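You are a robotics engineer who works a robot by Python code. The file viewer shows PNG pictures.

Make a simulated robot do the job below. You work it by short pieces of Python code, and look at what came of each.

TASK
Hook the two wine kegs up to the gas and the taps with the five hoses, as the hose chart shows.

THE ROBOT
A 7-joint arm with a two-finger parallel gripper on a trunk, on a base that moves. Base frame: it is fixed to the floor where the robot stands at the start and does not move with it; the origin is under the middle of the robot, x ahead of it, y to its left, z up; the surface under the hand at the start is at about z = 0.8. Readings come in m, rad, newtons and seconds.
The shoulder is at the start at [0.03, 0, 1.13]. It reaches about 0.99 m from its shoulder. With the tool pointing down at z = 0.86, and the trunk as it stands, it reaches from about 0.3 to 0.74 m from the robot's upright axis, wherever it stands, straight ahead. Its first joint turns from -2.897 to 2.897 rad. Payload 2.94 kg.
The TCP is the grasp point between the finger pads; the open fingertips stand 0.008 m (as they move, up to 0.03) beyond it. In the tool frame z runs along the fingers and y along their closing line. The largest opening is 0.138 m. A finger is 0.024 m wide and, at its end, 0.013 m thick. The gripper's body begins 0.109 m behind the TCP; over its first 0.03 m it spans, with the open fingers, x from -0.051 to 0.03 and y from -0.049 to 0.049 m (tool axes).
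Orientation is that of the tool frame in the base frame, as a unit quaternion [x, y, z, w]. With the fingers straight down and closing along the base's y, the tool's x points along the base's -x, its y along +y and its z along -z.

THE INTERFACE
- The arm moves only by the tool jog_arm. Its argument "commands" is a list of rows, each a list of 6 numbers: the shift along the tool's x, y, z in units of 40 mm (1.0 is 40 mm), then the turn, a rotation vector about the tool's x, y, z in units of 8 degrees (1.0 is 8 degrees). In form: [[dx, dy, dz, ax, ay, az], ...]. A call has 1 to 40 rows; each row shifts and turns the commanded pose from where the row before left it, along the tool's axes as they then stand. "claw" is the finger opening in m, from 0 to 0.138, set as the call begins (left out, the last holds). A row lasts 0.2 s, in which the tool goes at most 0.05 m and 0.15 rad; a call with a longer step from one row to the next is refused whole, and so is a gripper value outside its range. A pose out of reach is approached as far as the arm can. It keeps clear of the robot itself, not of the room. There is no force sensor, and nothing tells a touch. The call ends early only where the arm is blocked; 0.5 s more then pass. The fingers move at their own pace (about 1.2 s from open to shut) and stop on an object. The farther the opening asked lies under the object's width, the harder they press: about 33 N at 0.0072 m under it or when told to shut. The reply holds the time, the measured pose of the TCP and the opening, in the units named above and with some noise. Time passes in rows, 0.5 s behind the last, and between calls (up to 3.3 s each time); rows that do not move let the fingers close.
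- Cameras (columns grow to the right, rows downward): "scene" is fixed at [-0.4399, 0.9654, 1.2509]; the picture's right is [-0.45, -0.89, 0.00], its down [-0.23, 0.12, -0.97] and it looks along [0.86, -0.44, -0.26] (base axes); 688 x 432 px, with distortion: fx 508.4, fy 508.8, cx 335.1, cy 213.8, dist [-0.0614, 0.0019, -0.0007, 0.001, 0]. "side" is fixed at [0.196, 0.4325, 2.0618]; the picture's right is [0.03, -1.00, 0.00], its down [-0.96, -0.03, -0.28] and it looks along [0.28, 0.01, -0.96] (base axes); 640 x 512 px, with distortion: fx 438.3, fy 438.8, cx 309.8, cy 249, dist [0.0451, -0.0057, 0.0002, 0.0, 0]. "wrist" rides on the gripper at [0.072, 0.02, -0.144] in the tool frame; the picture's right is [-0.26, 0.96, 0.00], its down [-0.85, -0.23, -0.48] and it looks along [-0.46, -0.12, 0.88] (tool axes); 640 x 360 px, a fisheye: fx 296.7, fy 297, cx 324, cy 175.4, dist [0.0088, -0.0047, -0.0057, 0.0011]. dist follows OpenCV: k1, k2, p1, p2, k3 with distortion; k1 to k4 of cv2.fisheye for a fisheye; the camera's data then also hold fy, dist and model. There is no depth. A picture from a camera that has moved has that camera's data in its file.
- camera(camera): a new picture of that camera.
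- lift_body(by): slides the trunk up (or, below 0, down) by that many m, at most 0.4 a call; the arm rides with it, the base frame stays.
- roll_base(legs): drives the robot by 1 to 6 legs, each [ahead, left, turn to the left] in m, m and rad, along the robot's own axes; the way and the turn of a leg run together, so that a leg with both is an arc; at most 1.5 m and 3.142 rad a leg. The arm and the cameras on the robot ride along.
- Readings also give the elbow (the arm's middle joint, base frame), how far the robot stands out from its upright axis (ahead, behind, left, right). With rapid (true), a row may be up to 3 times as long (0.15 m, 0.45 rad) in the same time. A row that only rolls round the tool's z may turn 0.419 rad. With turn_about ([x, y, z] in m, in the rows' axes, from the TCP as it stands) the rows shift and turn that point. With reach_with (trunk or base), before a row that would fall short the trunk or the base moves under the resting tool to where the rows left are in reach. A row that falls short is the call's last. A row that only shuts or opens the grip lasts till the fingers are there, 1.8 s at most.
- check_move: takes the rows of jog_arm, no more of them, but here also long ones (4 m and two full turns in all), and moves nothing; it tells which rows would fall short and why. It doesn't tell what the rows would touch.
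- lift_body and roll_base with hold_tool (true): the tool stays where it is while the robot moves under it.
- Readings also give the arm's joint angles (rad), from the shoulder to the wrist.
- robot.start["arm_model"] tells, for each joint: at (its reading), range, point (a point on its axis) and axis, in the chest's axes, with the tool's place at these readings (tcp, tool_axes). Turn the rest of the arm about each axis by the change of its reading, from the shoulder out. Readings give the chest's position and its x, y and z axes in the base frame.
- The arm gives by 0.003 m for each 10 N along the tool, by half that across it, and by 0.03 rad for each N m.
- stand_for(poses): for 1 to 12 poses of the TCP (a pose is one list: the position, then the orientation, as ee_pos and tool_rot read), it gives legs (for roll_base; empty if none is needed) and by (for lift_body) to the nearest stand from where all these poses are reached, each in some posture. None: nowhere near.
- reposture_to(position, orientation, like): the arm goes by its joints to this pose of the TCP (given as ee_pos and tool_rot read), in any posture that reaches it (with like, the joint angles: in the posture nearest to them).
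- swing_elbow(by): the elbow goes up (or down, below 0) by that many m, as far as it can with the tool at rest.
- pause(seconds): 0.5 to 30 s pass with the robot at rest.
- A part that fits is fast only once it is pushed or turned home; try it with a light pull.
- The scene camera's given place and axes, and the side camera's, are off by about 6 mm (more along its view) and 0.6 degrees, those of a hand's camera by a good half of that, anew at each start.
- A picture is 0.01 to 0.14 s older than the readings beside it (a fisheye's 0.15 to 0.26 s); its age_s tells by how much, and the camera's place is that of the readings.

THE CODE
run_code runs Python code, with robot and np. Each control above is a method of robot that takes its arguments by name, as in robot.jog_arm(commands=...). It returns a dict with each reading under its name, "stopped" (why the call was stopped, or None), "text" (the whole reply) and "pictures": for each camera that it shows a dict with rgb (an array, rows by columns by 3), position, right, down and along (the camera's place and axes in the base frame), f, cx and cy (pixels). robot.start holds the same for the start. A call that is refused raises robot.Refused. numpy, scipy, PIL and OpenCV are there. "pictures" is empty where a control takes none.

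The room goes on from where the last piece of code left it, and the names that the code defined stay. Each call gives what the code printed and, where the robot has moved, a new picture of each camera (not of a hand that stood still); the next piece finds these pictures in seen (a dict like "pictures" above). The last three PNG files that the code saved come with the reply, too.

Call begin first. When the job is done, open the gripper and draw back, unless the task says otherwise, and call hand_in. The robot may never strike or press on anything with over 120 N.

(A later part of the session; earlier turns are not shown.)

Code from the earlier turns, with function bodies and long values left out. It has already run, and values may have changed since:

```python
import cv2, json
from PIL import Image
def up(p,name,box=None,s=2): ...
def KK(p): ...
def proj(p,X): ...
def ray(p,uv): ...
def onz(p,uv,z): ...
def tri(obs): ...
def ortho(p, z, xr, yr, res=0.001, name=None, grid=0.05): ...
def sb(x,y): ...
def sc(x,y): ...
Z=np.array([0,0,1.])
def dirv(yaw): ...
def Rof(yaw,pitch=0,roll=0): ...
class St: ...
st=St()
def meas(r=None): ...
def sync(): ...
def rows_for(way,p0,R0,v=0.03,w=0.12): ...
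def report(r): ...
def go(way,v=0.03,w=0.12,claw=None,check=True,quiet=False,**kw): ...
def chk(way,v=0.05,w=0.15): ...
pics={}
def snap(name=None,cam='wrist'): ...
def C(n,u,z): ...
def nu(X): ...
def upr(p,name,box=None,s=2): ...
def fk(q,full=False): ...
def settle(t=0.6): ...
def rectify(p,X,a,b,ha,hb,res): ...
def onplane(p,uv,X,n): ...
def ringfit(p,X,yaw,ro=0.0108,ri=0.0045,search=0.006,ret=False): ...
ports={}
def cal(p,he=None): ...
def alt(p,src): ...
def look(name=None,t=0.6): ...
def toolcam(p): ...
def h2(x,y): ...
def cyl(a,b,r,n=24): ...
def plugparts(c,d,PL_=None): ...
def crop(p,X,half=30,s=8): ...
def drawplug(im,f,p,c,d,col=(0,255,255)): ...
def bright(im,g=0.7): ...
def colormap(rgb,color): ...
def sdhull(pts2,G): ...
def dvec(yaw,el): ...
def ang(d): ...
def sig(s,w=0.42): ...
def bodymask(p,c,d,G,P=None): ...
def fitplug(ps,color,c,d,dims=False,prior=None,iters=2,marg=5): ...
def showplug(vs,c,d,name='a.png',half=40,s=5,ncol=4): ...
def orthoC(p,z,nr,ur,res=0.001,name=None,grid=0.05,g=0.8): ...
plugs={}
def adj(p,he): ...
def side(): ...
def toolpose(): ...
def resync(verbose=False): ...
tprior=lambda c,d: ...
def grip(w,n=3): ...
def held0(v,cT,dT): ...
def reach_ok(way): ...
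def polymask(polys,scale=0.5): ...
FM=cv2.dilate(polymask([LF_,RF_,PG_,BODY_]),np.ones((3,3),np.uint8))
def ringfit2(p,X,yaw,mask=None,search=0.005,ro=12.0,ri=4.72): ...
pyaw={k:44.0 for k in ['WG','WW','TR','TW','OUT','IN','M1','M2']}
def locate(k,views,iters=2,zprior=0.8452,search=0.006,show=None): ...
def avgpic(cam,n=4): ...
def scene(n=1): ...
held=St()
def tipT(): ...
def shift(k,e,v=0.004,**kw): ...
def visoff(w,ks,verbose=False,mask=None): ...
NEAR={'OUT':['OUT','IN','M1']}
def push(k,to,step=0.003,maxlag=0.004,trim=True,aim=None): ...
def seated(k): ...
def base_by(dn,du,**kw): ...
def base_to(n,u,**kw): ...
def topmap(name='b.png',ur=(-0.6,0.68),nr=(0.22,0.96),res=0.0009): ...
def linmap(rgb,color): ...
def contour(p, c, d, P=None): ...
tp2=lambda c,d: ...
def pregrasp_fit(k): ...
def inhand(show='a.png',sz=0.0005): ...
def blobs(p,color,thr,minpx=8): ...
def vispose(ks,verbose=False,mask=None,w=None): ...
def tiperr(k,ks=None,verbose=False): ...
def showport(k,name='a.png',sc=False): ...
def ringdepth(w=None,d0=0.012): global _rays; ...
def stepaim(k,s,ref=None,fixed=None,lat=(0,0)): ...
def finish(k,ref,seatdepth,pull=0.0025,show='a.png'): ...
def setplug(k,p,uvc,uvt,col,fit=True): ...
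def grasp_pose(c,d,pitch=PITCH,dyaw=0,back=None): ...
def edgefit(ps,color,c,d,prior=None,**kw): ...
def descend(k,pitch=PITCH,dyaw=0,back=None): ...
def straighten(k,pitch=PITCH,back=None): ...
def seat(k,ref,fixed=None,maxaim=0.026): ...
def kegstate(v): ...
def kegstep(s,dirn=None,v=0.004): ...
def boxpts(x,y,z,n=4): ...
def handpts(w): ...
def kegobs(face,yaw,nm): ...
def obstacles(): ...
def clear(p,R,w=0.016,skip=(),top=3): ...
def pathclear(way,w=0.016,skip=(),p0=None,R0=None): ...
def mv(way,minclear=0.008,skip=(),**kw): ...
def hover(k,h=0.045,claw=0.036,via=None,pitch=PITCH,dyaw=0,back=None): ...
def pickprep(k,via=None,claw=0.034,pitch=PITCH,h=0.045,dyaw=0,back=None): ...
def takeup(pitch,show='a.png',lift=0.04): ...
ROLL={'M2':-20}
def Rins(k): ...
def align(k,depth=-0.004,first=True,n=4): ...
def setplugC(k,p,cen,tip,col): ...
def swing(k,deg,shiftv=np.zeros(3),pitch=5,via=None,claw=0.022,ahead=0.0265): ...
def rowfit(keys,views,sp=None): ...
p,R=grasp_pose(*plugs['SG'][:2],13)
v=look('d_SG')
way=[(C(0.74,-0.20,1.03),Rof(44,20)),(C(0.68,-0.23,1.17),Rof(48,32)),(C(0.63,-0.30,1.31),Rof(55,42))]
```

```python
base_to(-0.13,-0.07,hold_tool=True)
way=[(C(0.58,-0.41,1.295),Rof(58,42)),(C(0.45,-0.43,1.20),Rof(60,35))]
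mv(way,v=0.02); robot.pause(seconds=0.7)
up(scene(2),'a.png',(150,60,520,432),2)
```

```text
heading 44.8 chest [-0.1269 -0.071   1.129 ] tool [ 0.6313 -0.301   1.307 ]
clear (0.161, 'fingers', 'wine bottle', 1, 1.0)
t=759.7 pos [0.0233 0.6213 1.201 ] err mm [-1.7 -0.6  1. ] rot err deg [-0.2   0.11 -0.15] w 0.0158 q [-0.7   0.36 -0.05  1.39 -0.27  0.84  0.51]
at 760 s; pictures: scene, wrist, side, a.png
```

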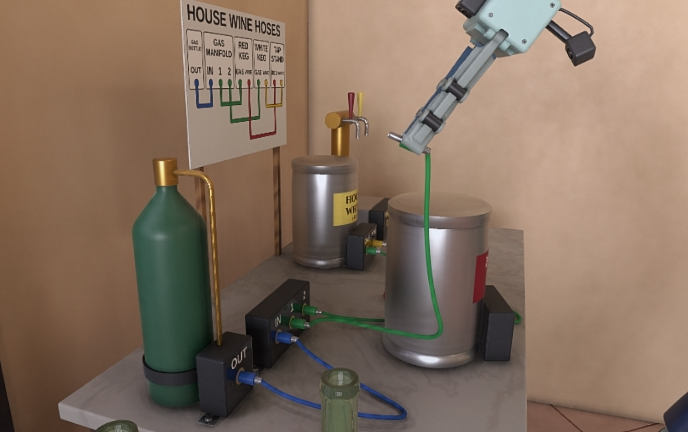

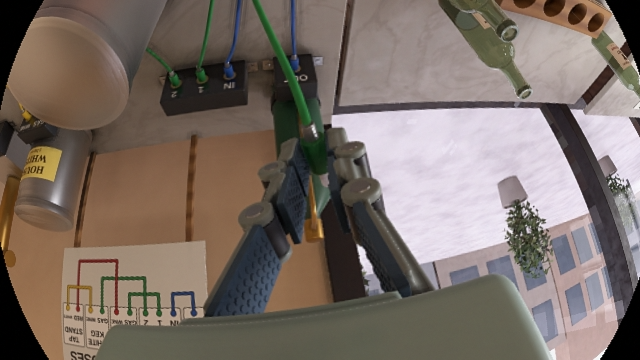

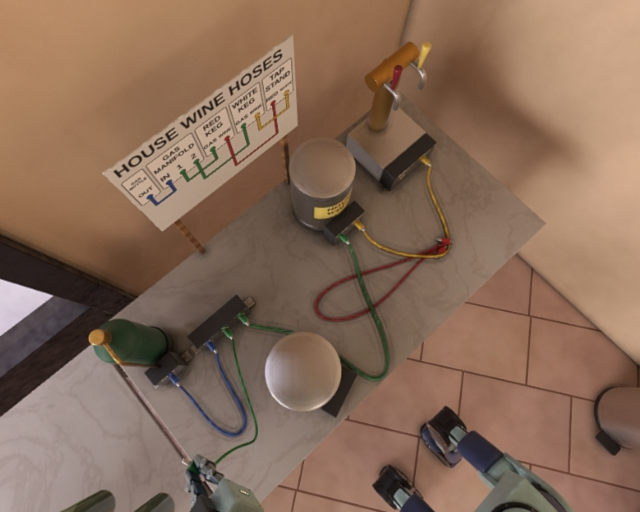

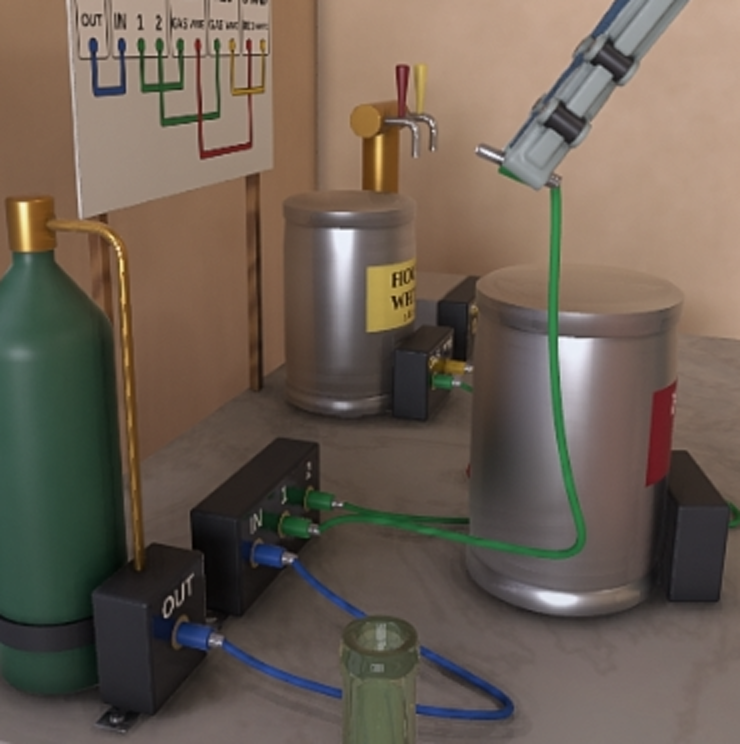

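```python
ROLL['RG']=0; R=Rins('RG'); pin=ports['RG']-dirv(pyaw['RG'])*0.03-R@tipT(); print(nu(pin))
way=[(C(0.37,-0.34,1.08),Rof(62,25)),(C(0.30,-0.26,0.97),Rof(63,16)),(pin+Z*0.03+dirv(pyaw['RG']+90)*0.035,R)]
mv(way,v=0.02); resync(); v1=look('rg1'); print(st.last['joint angles'])
mv([(pin+Z*0.01,R)],v=0.01); v2=look('rg2')
```

```text
[ 0.2739 -0.1479  0.8694]
clear (0.027, 'fingers', 'red keg block', 2, 0.62)
t=765.6 pos [0.0592 0.3141 0.8991] err mm [-3.9  1.5 -0.3] rot err deg [ 0.23 -0.04 -0.15] w 0.0158 q [-0.25  0.29  0.03  2.41  0.    0.22 -0.04] 
[-0.253, 0.286, 0.033, 2.414, 0.003, 0.216, -0.035]
clear (0.046, 'fingers', 'red keg block', 0, 0.33)
t=768.0 pos [0.095  0.2968 0.8808] err mm [0.7 0.1 1.4] rot err deg [ 0.02 -0.18  0.08] w 0.0158 q [-0.08  0.35  0.09  2.4   0.01  0.17 -0.17]
at 769 s; pictures: scene, wrist, side
```

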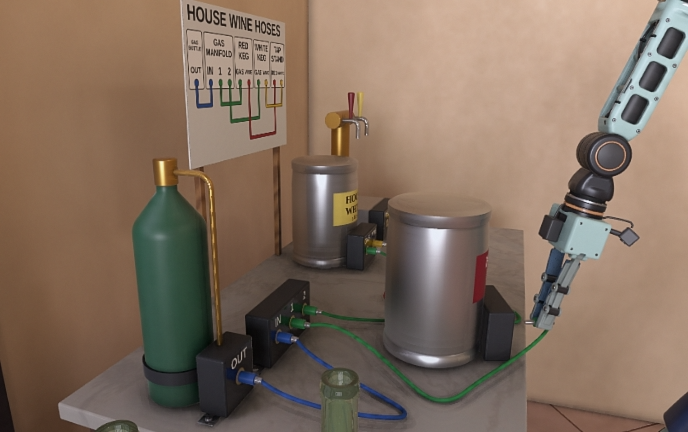

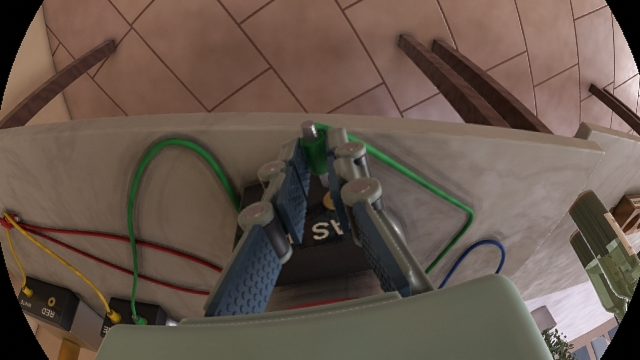

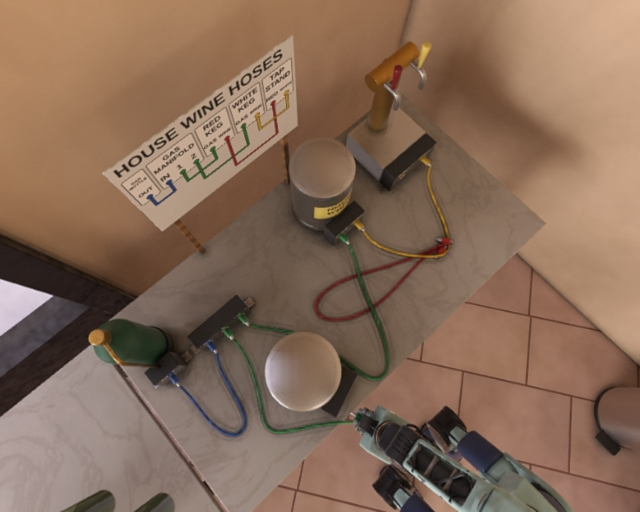

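```python
dk=dirv(pyaw['RG']); lk=dirv(pyaw['RG']+90); print(pyaw['RG'])
base=ports['RG']-dk*0.012-R@tipT()
vs=[]
for i,(a,l,z) in enumerate([(0,0.045,0.012),(0,0.03,0.04),(0,-0.028,0.06),(0,-0.03,0.02)]):
    mv([(base+dk*a+lk*l+Z*z,R)],v=0.015,quiet=True); vs.append(look('rgv%d'%i))
Image.fromarray(np.vstack([np.hstack([vs[0]['rgb'],vs[1]['rgb']]),np.hstack([vs[2]['rgb'],vs[3]['rgb']])])).save('a.png')
```

```text
63.0
at 776 s; pictures: scene, wrist, side, a.png
```

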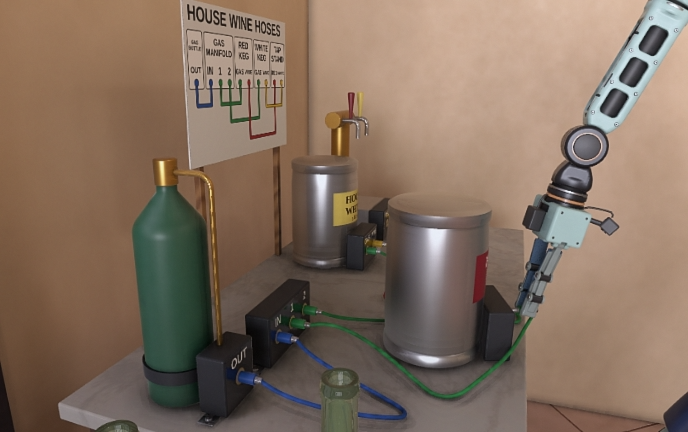

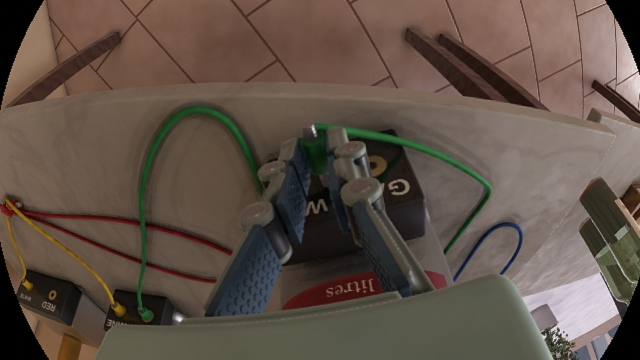

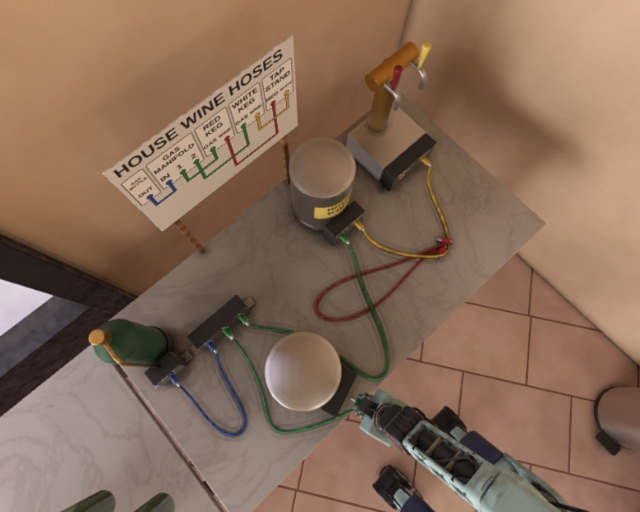

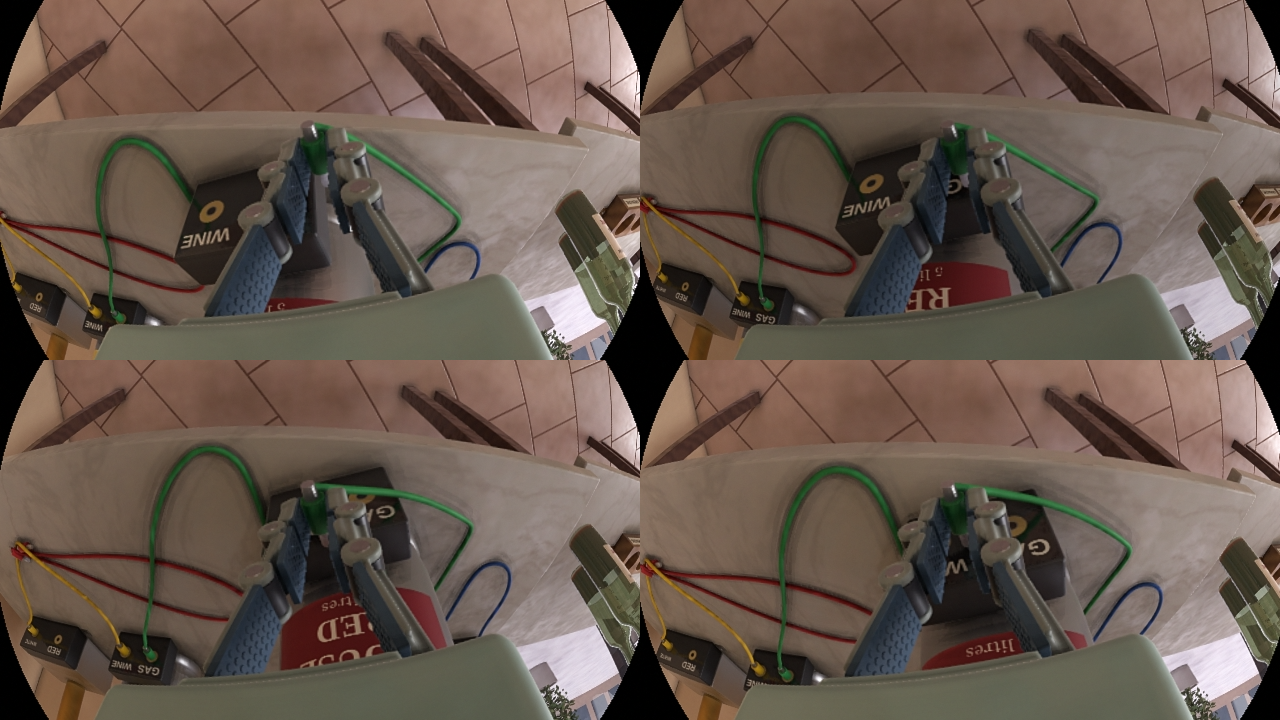

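```python
for i,(a,l,z) in enumerate([(0,-0.055,0.012),(0,-0.045,0.0),(0,0.075,0.005)]):
    mv([(base+dk*a+lk*l+Z*z,R)],v=0.015,quiet=True); vs.append(look('rgv%d'%(i+4)))
print(nu(ports['RG']),nu(ports['RW']))
for i in range(7):
    p=pics['rgv%d'%i]
    print(i,[(k,None if r is None else (np.round(r['off'],1).tolist(),round(float(r['q']),3),round(float(r['vis']),2))) for k in ['RG','RW'] for r in [ringfit2(p,ports[k],pyaw[k],FM,0.006)]])
rowfit(['RG','RW'],[('rgv%d'%i,FM) for i in range(7)],sp=60)
```

```text
[ 0.334  -0.169   0.8452] [ 0.3538 -0.1124  0.8452]
0 [('RG', ([2.5, -2.6], 0.055, 0.04)), ('RW', ([0.4, -1.8], 0.048, 1.0))]
1 [('RG', None), ('RW', ([-1.2, -1.1], 0.055, 1.0))]
2 [('RG', ([-0.4, -1.0], 0.319, 0.75)), ('RW', ([-2.3, -4.2], 0.007, 0.05))]
3 [('RG', ([0.8, -0.3], 0.093, 0.45)), ('RW', ([-0.1, -0.5], 0.108, 0.04))]
4 [('RG', ([-1.2, -1.2], 0.085, 1.0)), ('RW', ([-1.2, -0.8], 0.05, 0.14))]
5 [('RG', ([-0.3, -1.0], 0.068, 0.91)), ('RW', ([-0.4, -0.6], 0.066, 0.46))]
6 [('RG', ([-0.3, -0.3], 0.044, 0.61)), ('RW', ([-0.5, -0.1], 0.05, 1.0))]
RG [ 0.3348 -0.1693  0.8453]
RW [ 0.3544 -0.1126  0.8453]
4 ['rgv0', 'rgv1', 'rgv5', 'rgv6'] yaw 63.06 spacing 60.00 rms 0.02294637953370858
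at 781 s; pictures: scene, wrist, side
```

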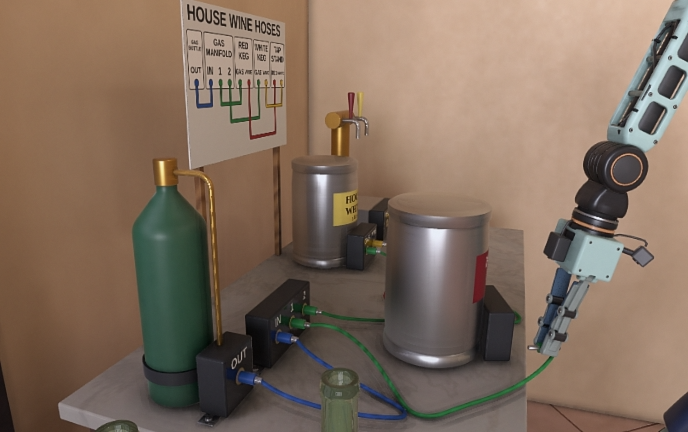

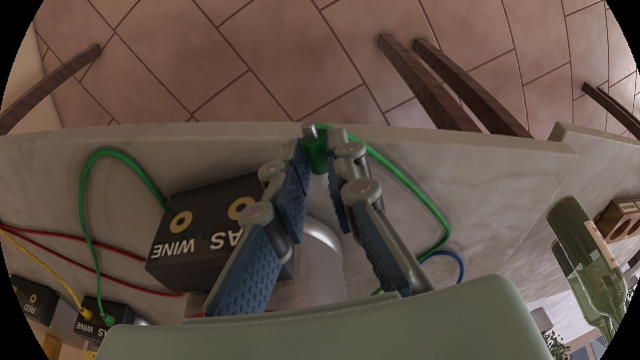

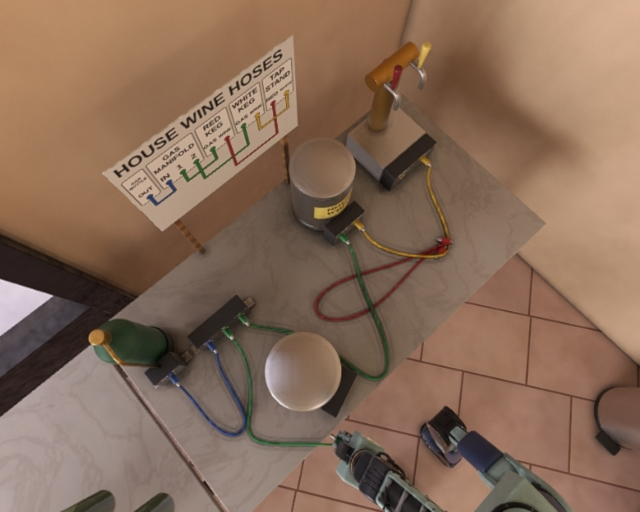

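```python
ROLL['RG']=14; NEAR['RG']=['RG','RW']; R=Rins('RG'); pin=ports['RG']-dk*0.02-R@tipT()
mv([(pin,R)],v=0.015); align('RG'); w=showport('RG',sc=True)
```

```text
clear (0.031, 'fingers', 'red keg block', 0, 0.33)
t=782.9 pos [0.1071 0.3033 0.8688] err mm [ 2.7 -0.4  0.1] rot err deg [-0.06 -0.22 -0.05] w 0.0158 q [ 0.5   0.51  0.51  2.31  0.25  0.26 -0.58] 
  rings [('RG', 0.25, [-0.6, 0.7], [-0.1, 0.2])]
 tip [-13.5  -0.    1.4] est [-13.5  -0.    1.4] ang [-0.1  0. ]
 tip [-12.4  -0.   -0.9] est [-11.9  -0.   -0.5] ang [-0.1  0.1]
 tip [-9.5  0.1 -0.6] est [-9.2  0.  -0.2] ang [-0.1  0.1]
 tip [-4.9  0.1 -0. ] est [-6.1  0.  -0. ] ang [-0.   0.1]
 tip [-3.4 -0.6  0.2] est [-3.9 -0.1  0. ] ang [-0.   0.1]
at 790 s; pictures: scene, wrist, side, a.png
```

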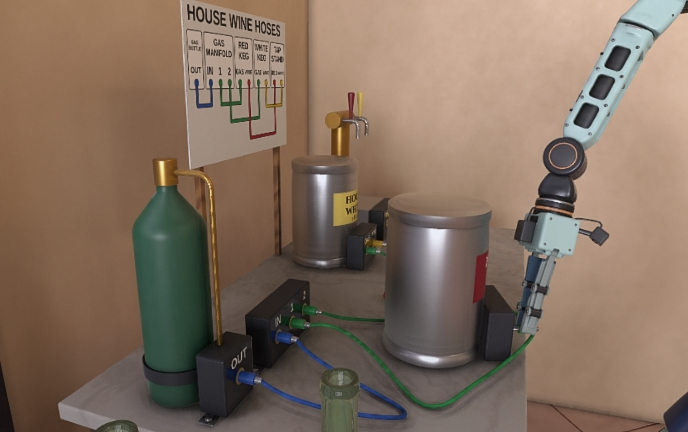

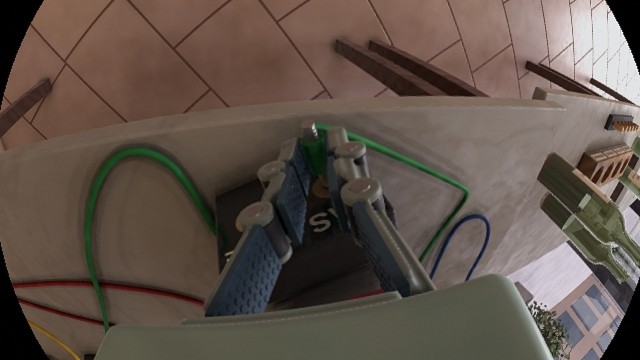

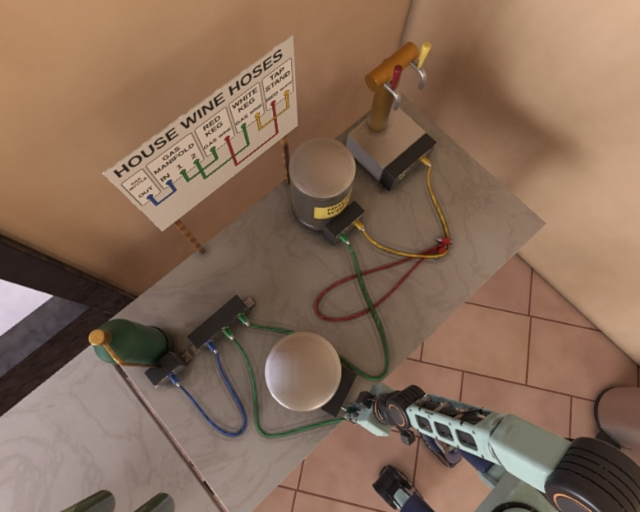

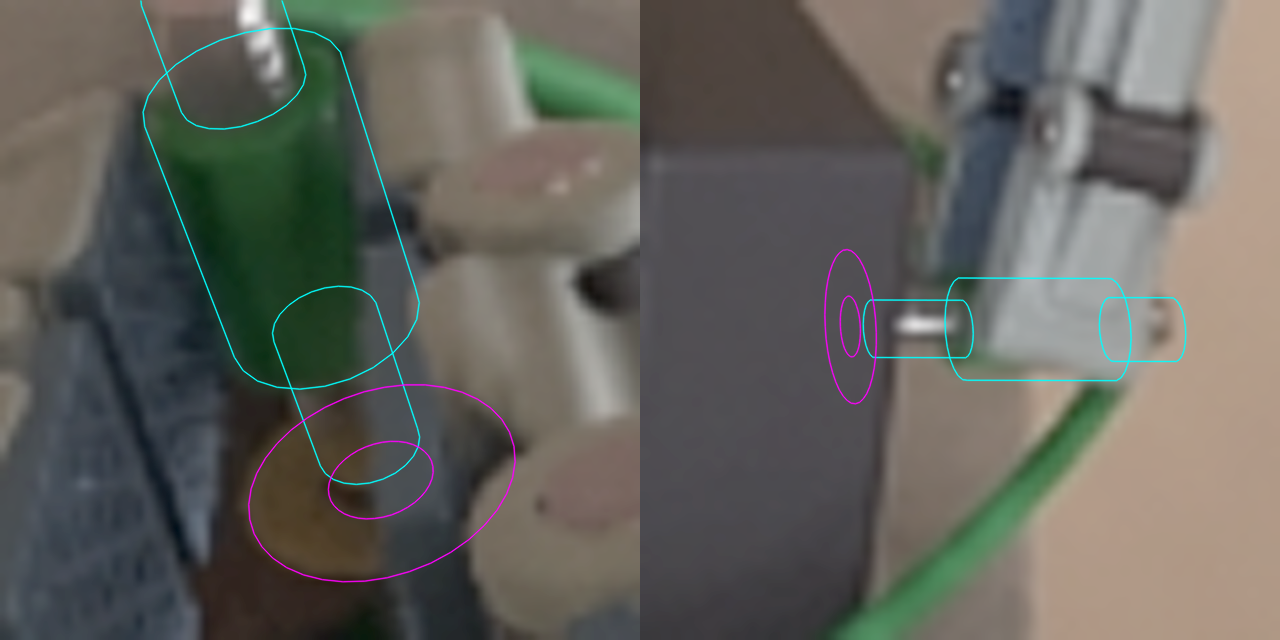

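```python
c_old,d_old=held.c.copy(),held.d.copy(); inhand('a.png'); print(held.cfit,held.dfit); held.c,held.d=c_old,d_old
```

```text
{'base': (0.15, 9), 'far': (-0.01, 6), 'rear': (-0.38, 2), 'side': (0.09, 9)}
in hand [-0.0019  0.0001  0.0256] [-0.9788 -0.0066  0.2047] pitch 11.8 tip [-0.0279 -0.0001  0.031 ] rms 0.31
[-0.0019  0.      0.0256] [-0.9763  0.0028  0.2164]
at 790 s; pictures: a.png
```

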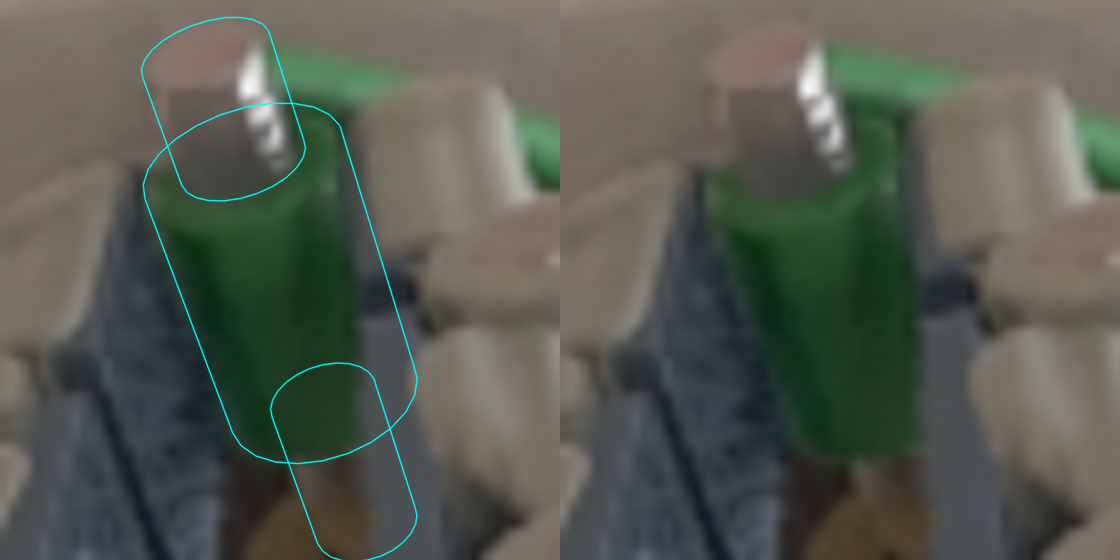

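```python
for s in (0.0035,0.0033,0.003,0.003):
    dep,e=stepaim('RG',s,['RG','RW'])
w=showport('RG',sc=True)
```

```text
aim -0.4 ring -0.7 (0.93) tip [ 0.3 -0.3 -0.7] ray -0.4 ang [-0.1  0.1] w 0.0158 
 aim 2.9 ring 2.0 (0.92) tip [ 3.2 -0.5 -1.3] ray 1.9 ang [ 0.  -0.1] w 0.0158 
 aim 5.9 ring 3.1 (0.94) tip [ 4.8 -0.5 -1.6] ray 3.2 ang [-0.  -0.2] w 0.0158 
 aim 8.9 ring 6.6 (0.97) tip [ 8.  -0.7 -1. ] ray 7.0 ang [ 0.  -0.2] w 0.0158
at 794 s; pictures: scene, wrist, side, a.png
```

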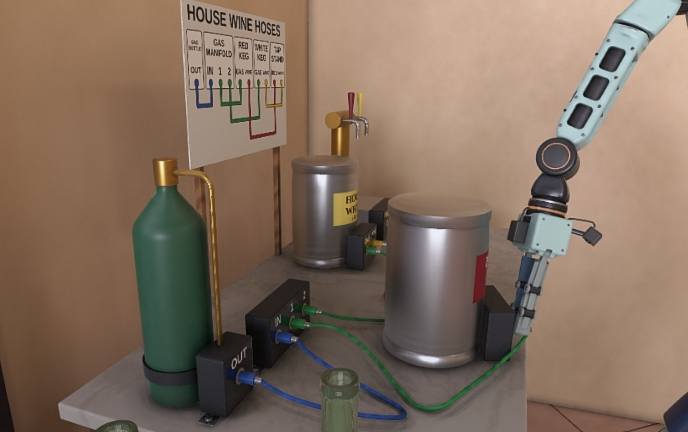

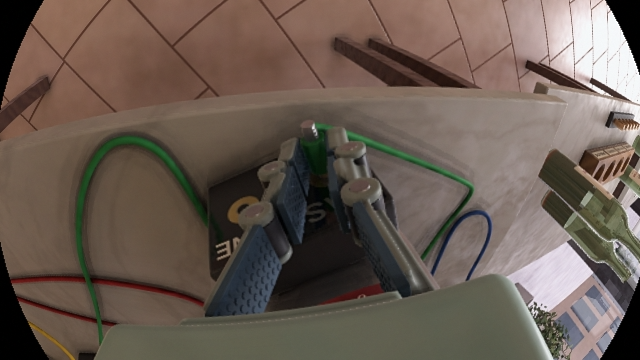

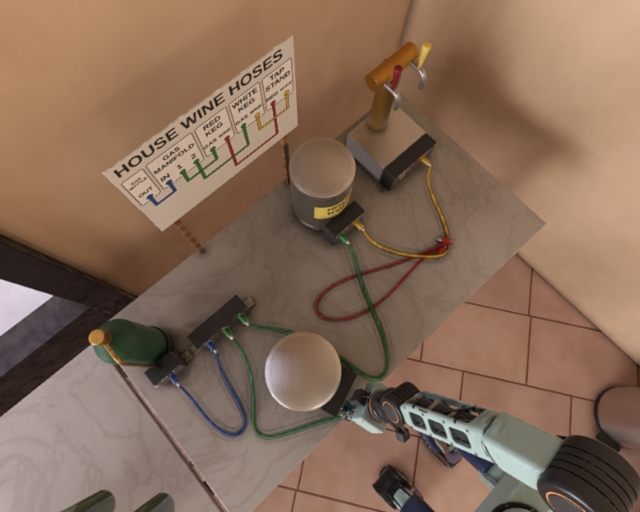

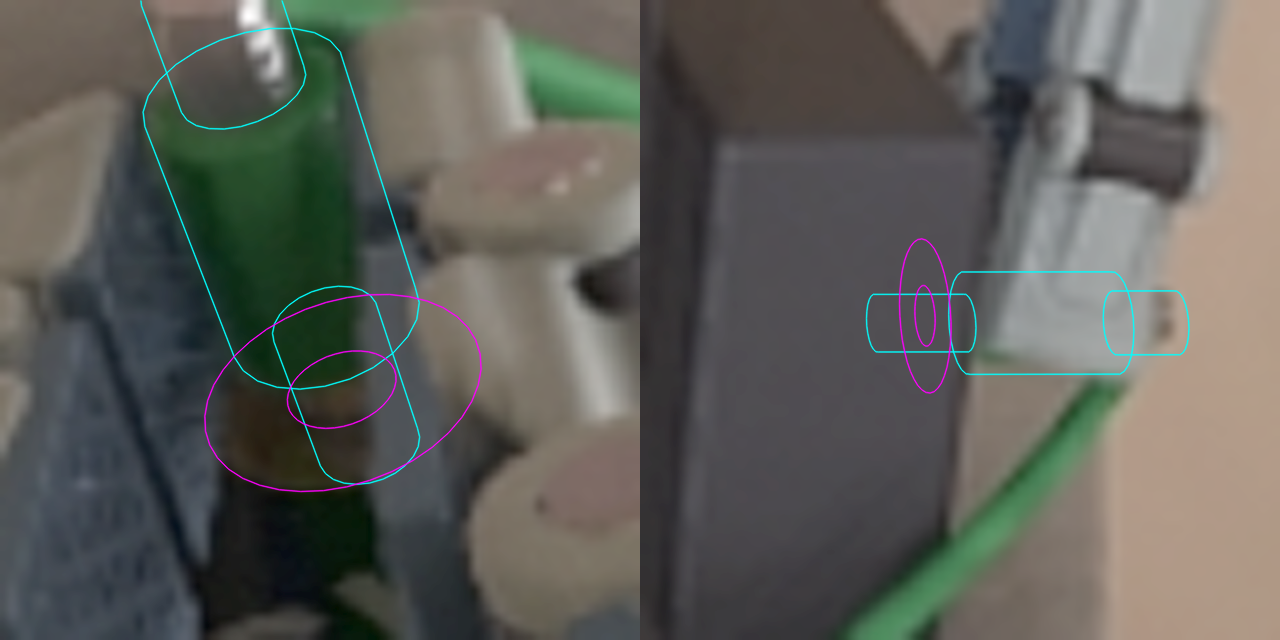

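```python
s0=scene(3)
def kegshift(s0,box=(380,190,500,370)):
    s1=scene(3); x0,y0,x1,y1=box
    a=cv2.cvtColor(s0['rgb'],cv2.COLOR_RGB2GRAY)[y0:y1,x0:x1].astype(np.float32); b=cv2.cvtColor(s1['rgb'],cv2.COLOR_RGB2GRAY)[y0:y1,x0:x1].astype(np.float32)
    wm=np.eye(2,3,dtype=np.float32); cc,wm=cv2.findTransformECC(a,b,wm,cv2.MOTION_TRANSLATION,(3,50,1e-5),None,3); return np.round(wm[:,2],2)
hist=[]
while st.aim<0.0235:
    dep,e=stepaim('RG',0.003 if st.aim<0.017 else 0.0016,['RG','RW']); hist.append(dep); print('   keg px',kegshift(s0))
    if len(hist)>2 and hist[-1]>0.013 and abs(hist[-1]-hist[-2])<0.0003 and st.aim-dep>0.006: break
w=showport('RG')
```

```text
aim 11.9 ring 7.9 (0.96) tip [ 9.1 -0.6 -1.4] ray 7.7 ang [ 0.2 -0.3] w 0.0158 
   keg px [-0.17  0.11]
 aim 14.9 ring 8.8 (0.94) tip [ 9.9 -0.7 -1. ] ray 8.9 ang [ 0.2 -0.6] w 0.0158 
   keg px [-0.19  0.11]
 aim 17.9 ring 12.1 (0.95) tip [12.9 -0.7 -0.6] ray 12.3 ang [ 0.2 -0.5] w 0.0158 
   keg px [-0.01  0.01]
 aim 19.5 ring 12.7 (0.94) tip [14.4 -0.4 -2. ] ray 12.4 ang [ 0.3 -0.6] w 0.0158 
   keg px [-0.16  0.09]
 aim 21.1 ring 12.6 (0.96) tip [14.4 -0.4 -2.1] ray 12.3 ang [ 0.3 -0.8] w 0.0158 
   keg px [0.02 0.  ]
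 aim 22.7 ring 12.9 (0.95) tip [14.1 -0.5 -1.6] ray 12.5 ang [ 0.3 -1. ] w 0.0158 
   keg px [-0.02  0.02]
 aim 24.3 ring 12.9 (0.94) tip [14.  -0.6 -1.6] ray 12.4 ang [ 0.4 -1.3] w 0.0158 
   keg px [-0.22  0.11]
at 800 s; pictures: scene, wrist, side, a.png
```

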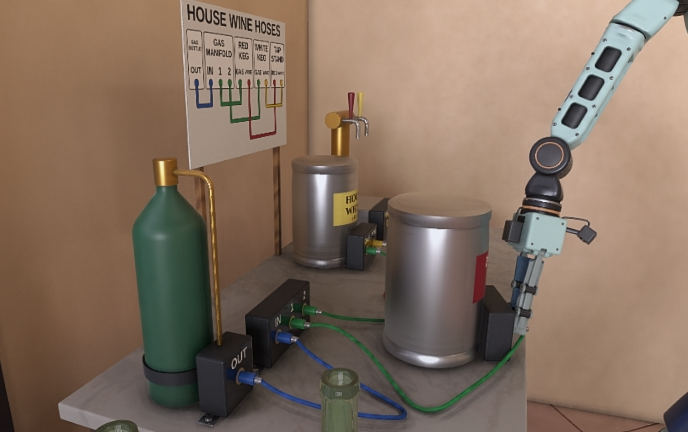

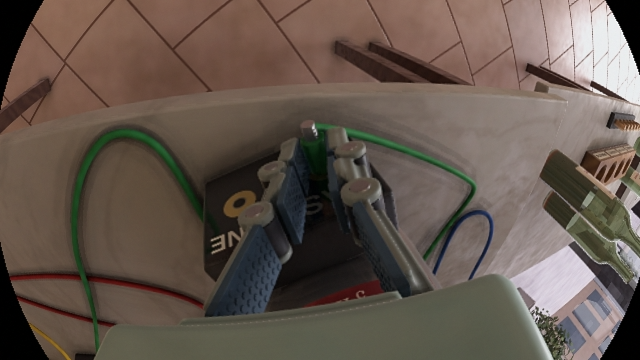

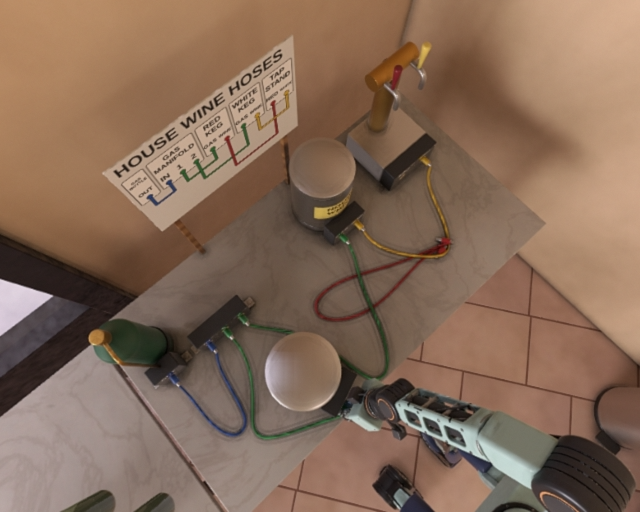

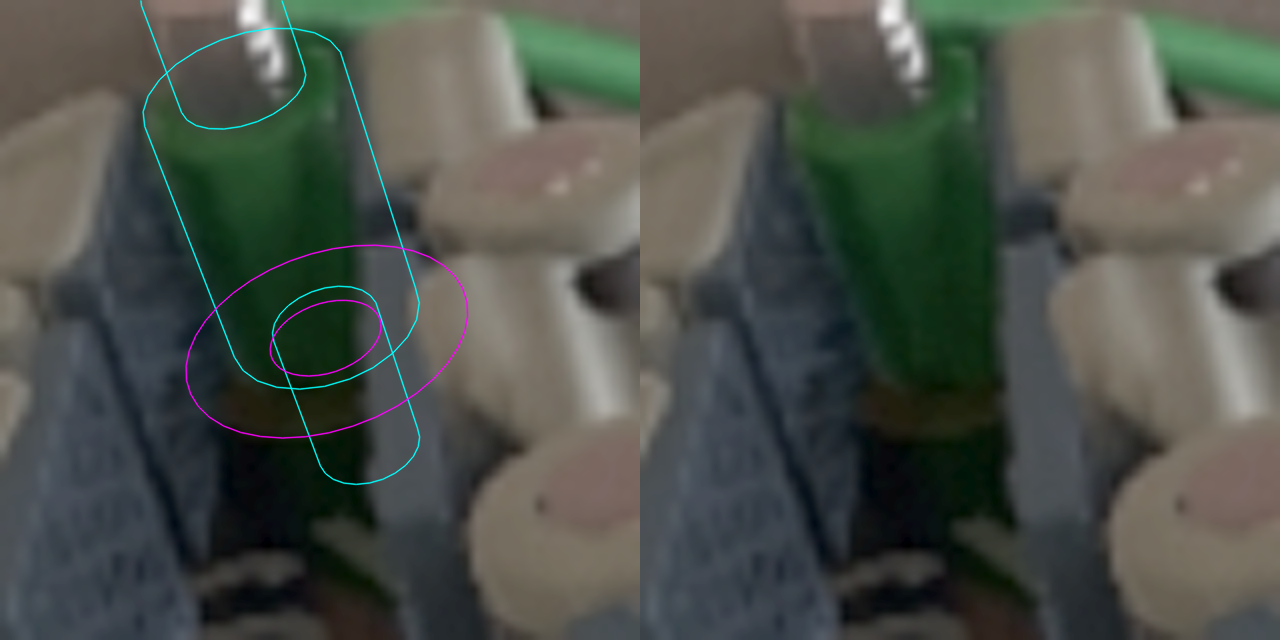

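```python
stepaim('RG',0.0135-st.aim,['RG','RW']); grip(0.026)
shift('RG',[-0.0035,0,0]); settle(0.5); grip(0.0)
held.c=held.c+held.d*0.0035; held.z0=held.c[2]+0.0004; inhand('b.png')
pp=np.radians(12.9); held.d=np.array([-np.cos(pp),0,np.sin(pp)]); held.c=held.c+np.array([0.0003,0,-0.0004]); held.c[1]=0.0003
st.aim=0.0135
for s in (0.0,0.003,0.003,0.002,0.0016):
    dep,e=stepaim('RG',s,['RG','RW'])
print(kegshift(s0)); w=showport('RG')
```

```text
aim 13.5 ring 12.6 (0.92) tip [14.1 -0.5 -1.5] ray 12.7 ang [ 0.2 -0.2] w 0.0158 
width 0.0256 None
width 0.0159 None
{'base': (0.05, 8), 'far': (-0.06, 5), 'rear': (-0.57, 2), 'side': (0.09, 9)}
in hand [-0.004   0.0001  0.0264] [-0.973   0.0024  0.2308] pitch 13.3 tip [-0.0298  0.0002  0.0325] rms 0.37
 aim 13.5 ring 12.3 (0.95) tip [13.1  0.  -0.7] ray 12.4 ang [ 0.2 -0.2] w 0.0159 
 aim 16.5 ring 12.3 (0.93) tip [12.8 -0.1 -0.4] ray 12.4 ang [ 0.4 -0.2] w 0.0159 
 aim 19.5 ring 12.5 (0.94) tip [12.8 -0.1 -0.2] ray 12.6 ang [ 0.1 -0.6] w 0.0159 
 aim 21.5 ring 13.6 (0.95) tip [14.  -0.1 -0.7] ray 13.3 ang [ 0.3 -0.7] w 0.0159 
 aim 23.1 ring 13.6 (0.95) tip [14.6  0.1 -1.2] ray 13.4 ang [ 0.1 -0.7] w 0.0159 
[-0.04 -0.  ]
at 811 s; pictures: scene, wrist, side, b.png, a.png
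```

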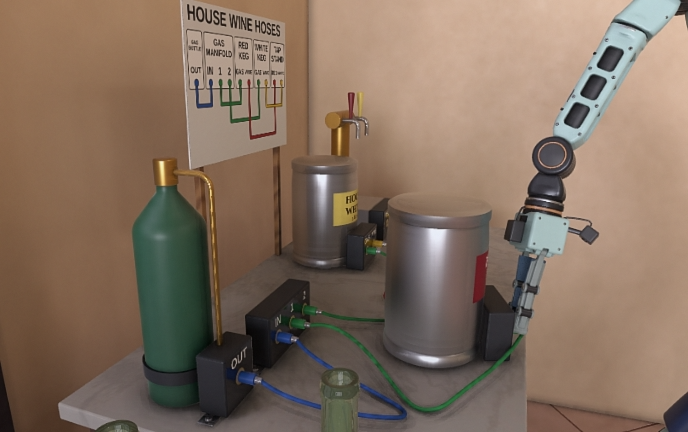

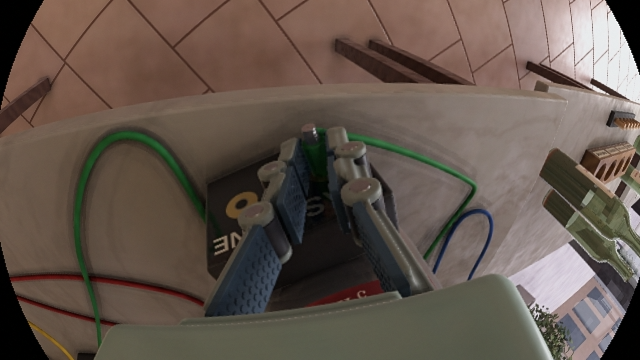

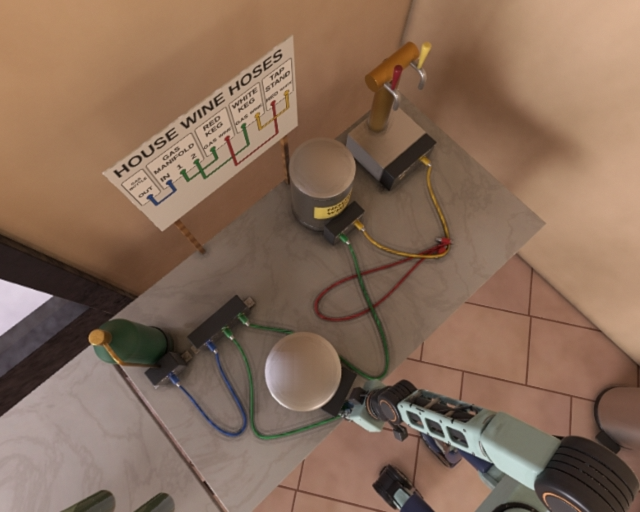

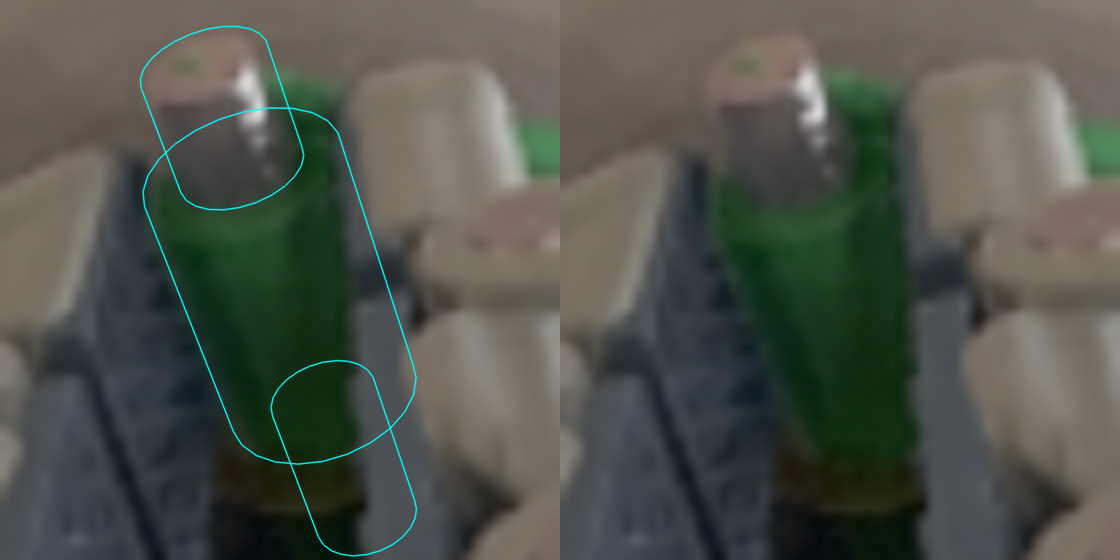

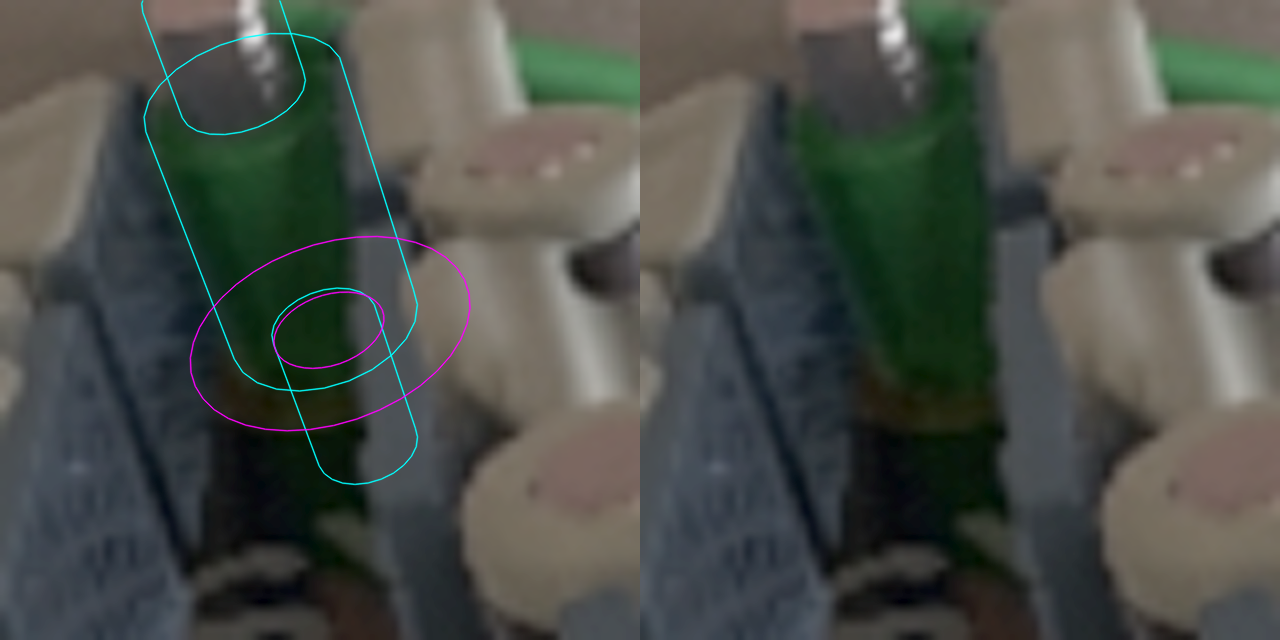

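```python
stepaim('RG',0.0015,['RG','RW']); print(kegshift(s0))
finish('RG',['RG','RW'],0.0142)
```

```text
aim 24.6 ring 13.7 (0.94) tip [14.7  0.1 -1.5] ray 13.2 ang [ 0.1 -0.9] w 0.0159 
[-0.23  0.07]
 aim 11.7 ring 13.6 (0.94) tip [14.1 -0.1 -0.6] ray 13.5 ang [-0.1  0.2] w 0.0159 
 aim 16.2 ring 13.5 (0.95) tip [14.6  0.1 -1.2] ray 13.4 ang [-0.1 -0.2] w 0.0159 
 aim 14.2 ring 13.6 (0.95) tip [14.6  0.1 -1.1] ray 13.4 ang [-0.1 -0.1] w 0.0159 
width 0.0337 None
at 820 s; pictures: scene, wrist, side, a.png
```

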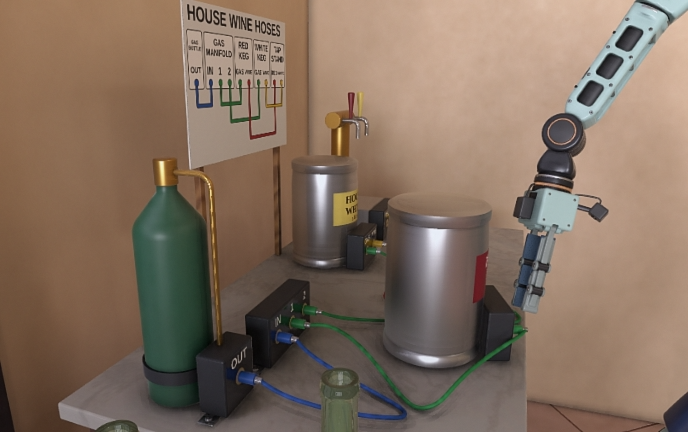

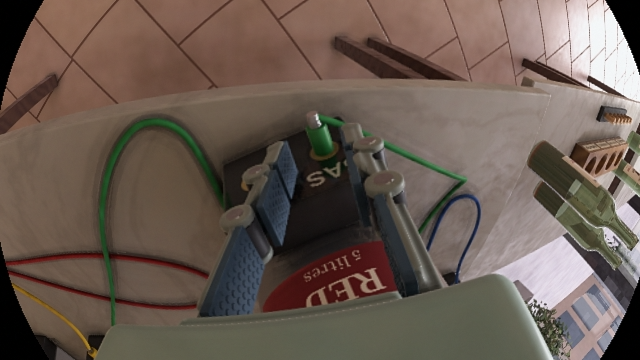

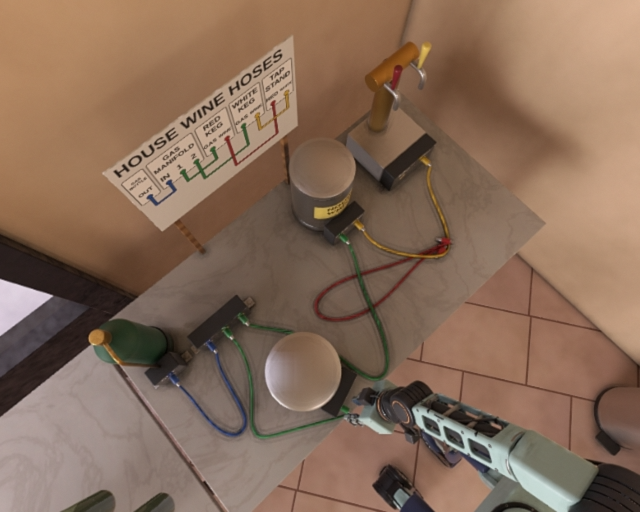

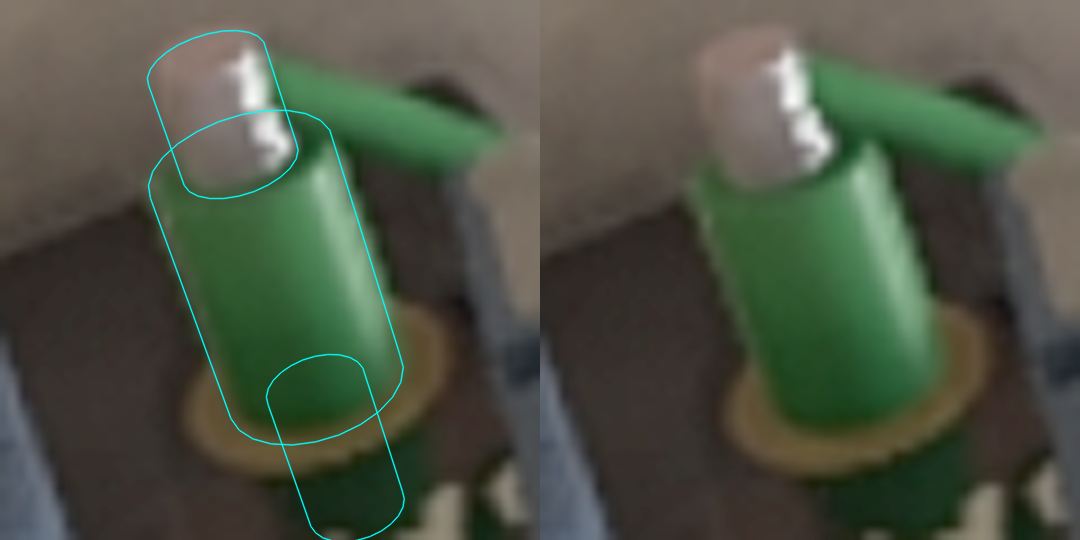

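```python
dk=dirv(pyaw['RG']); lk=dirv(pyaw['RG']+90); F=(ports['RG']+ports['RW'])/2; Rk=Rof(pyaw['RG'],20)
pk=F+dk*0.021; pk[2]=0.852
print(clear(pk,Rk,0.138,skip=('red keg block',)))
mv([(st.p+Z*0.03-dk*0.015,None),(pk-Rk[:,2]*0.075,Rk)],skip=()); grip(0.138); resync()
v=look('kb0'); orthoC(v,0.885,(0.28,0.48),(-0.26,-0.03),0.0003,'a.png',0.02)
tips=[pk+Rk@np.array([x,y,0.012]) for y in (0.069,-0.069) for x in (-0.012,0.012)]; print([nu(t).round(3).tolist() for t in tips])
```

```text
[(0.009, 'block', 'red keg'), (0.025, 'body', 'red keg'), (0.025, 'fingers', 'red keg')]
clearance (0.007, 'fingers', 'red keg block', 1, 1.0)
Traceback (most recent call last):
  File "code121", line 4, in <module>
    mv([(st.p+Z*0.03-dk*0.015,None),(pk-Rk[:,2]*0.075,Rk)],skip=()); grip(0.138); resync()
    ~~^^^^^^^^^^^^^^^^^^^^^^^^^^^^^^^^^^^^^^^^^^^^^^^^^^^^^^^^^^^^^
  File "code65", line 42, in mv
    if c[0]<minclear: print('clearance',c); raise RuntimeError('too close')
                                            ^^^^^^^^^^^^^^^^^^^^^^^^^^^^^^^
RuntimeError: too close
at 820 s; pictures: none, as the robot has not moved
```

```python
Rk=Rof(pyaw['RG'],23); pk=F+dk*0.018; pk[2]=0.850
print(clear(pk,Rk,0.138,skip=('red keg block',)))
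mv([(st.p+Z*0.03-dk*0.015,None)]); grip(0.138)
mv([(pk-Rk[:,2]*0.075,Rk)]); resync()
v=look('kb0'); orthoC(v,0.885,(0.28,0.48),(-0.26,-0.03),0.0003,'a.png',0.02)
tips=[pk+Rk@np.array([x,y,0.012]) for y in (0.069,-0.069) for x in (-0.012,0.012)]; print([nu(t).round(3).tolist() for t in tips])
```

```text
[(0.019, 'block', 'red keg'), (0.027, 'fingers', 'red keg'), (0.034, 'body', 'red keg')]
clear (0.022, 'fingers', 'red keg block', 0, 0.33)
t=821.0 pos [0.1139 0.3029 0.9348] err mm [-0.   0.1 -1.8] rot err deg [ 0.01  0.   -0.  ] w 0.0337 q [ 0.56  0.33  0.56  2.28  0.3   0.47 -0.58] 
width 0.1376 None
clear (0.026, 'fingers', 'red keg block', 0, 0.75)
t=824.1 pos [0.1456 0.329  0.9171] err mm [ 0.7 -1.7 -1.9] rot err deg [-0.09 -0.02 -0.36] w 0.1376 q [ 0.17  0.31  0.27  2.36  0.1   0.09 -0.34] 
[[0.354, -0.217, 0.844], [0.333, -0.21, 0.834], [0.399, -0.087, 0.844], [0.378, -0.08, 0.834]]
at 825 s; pictures: scene, wrist, side, a.png
```

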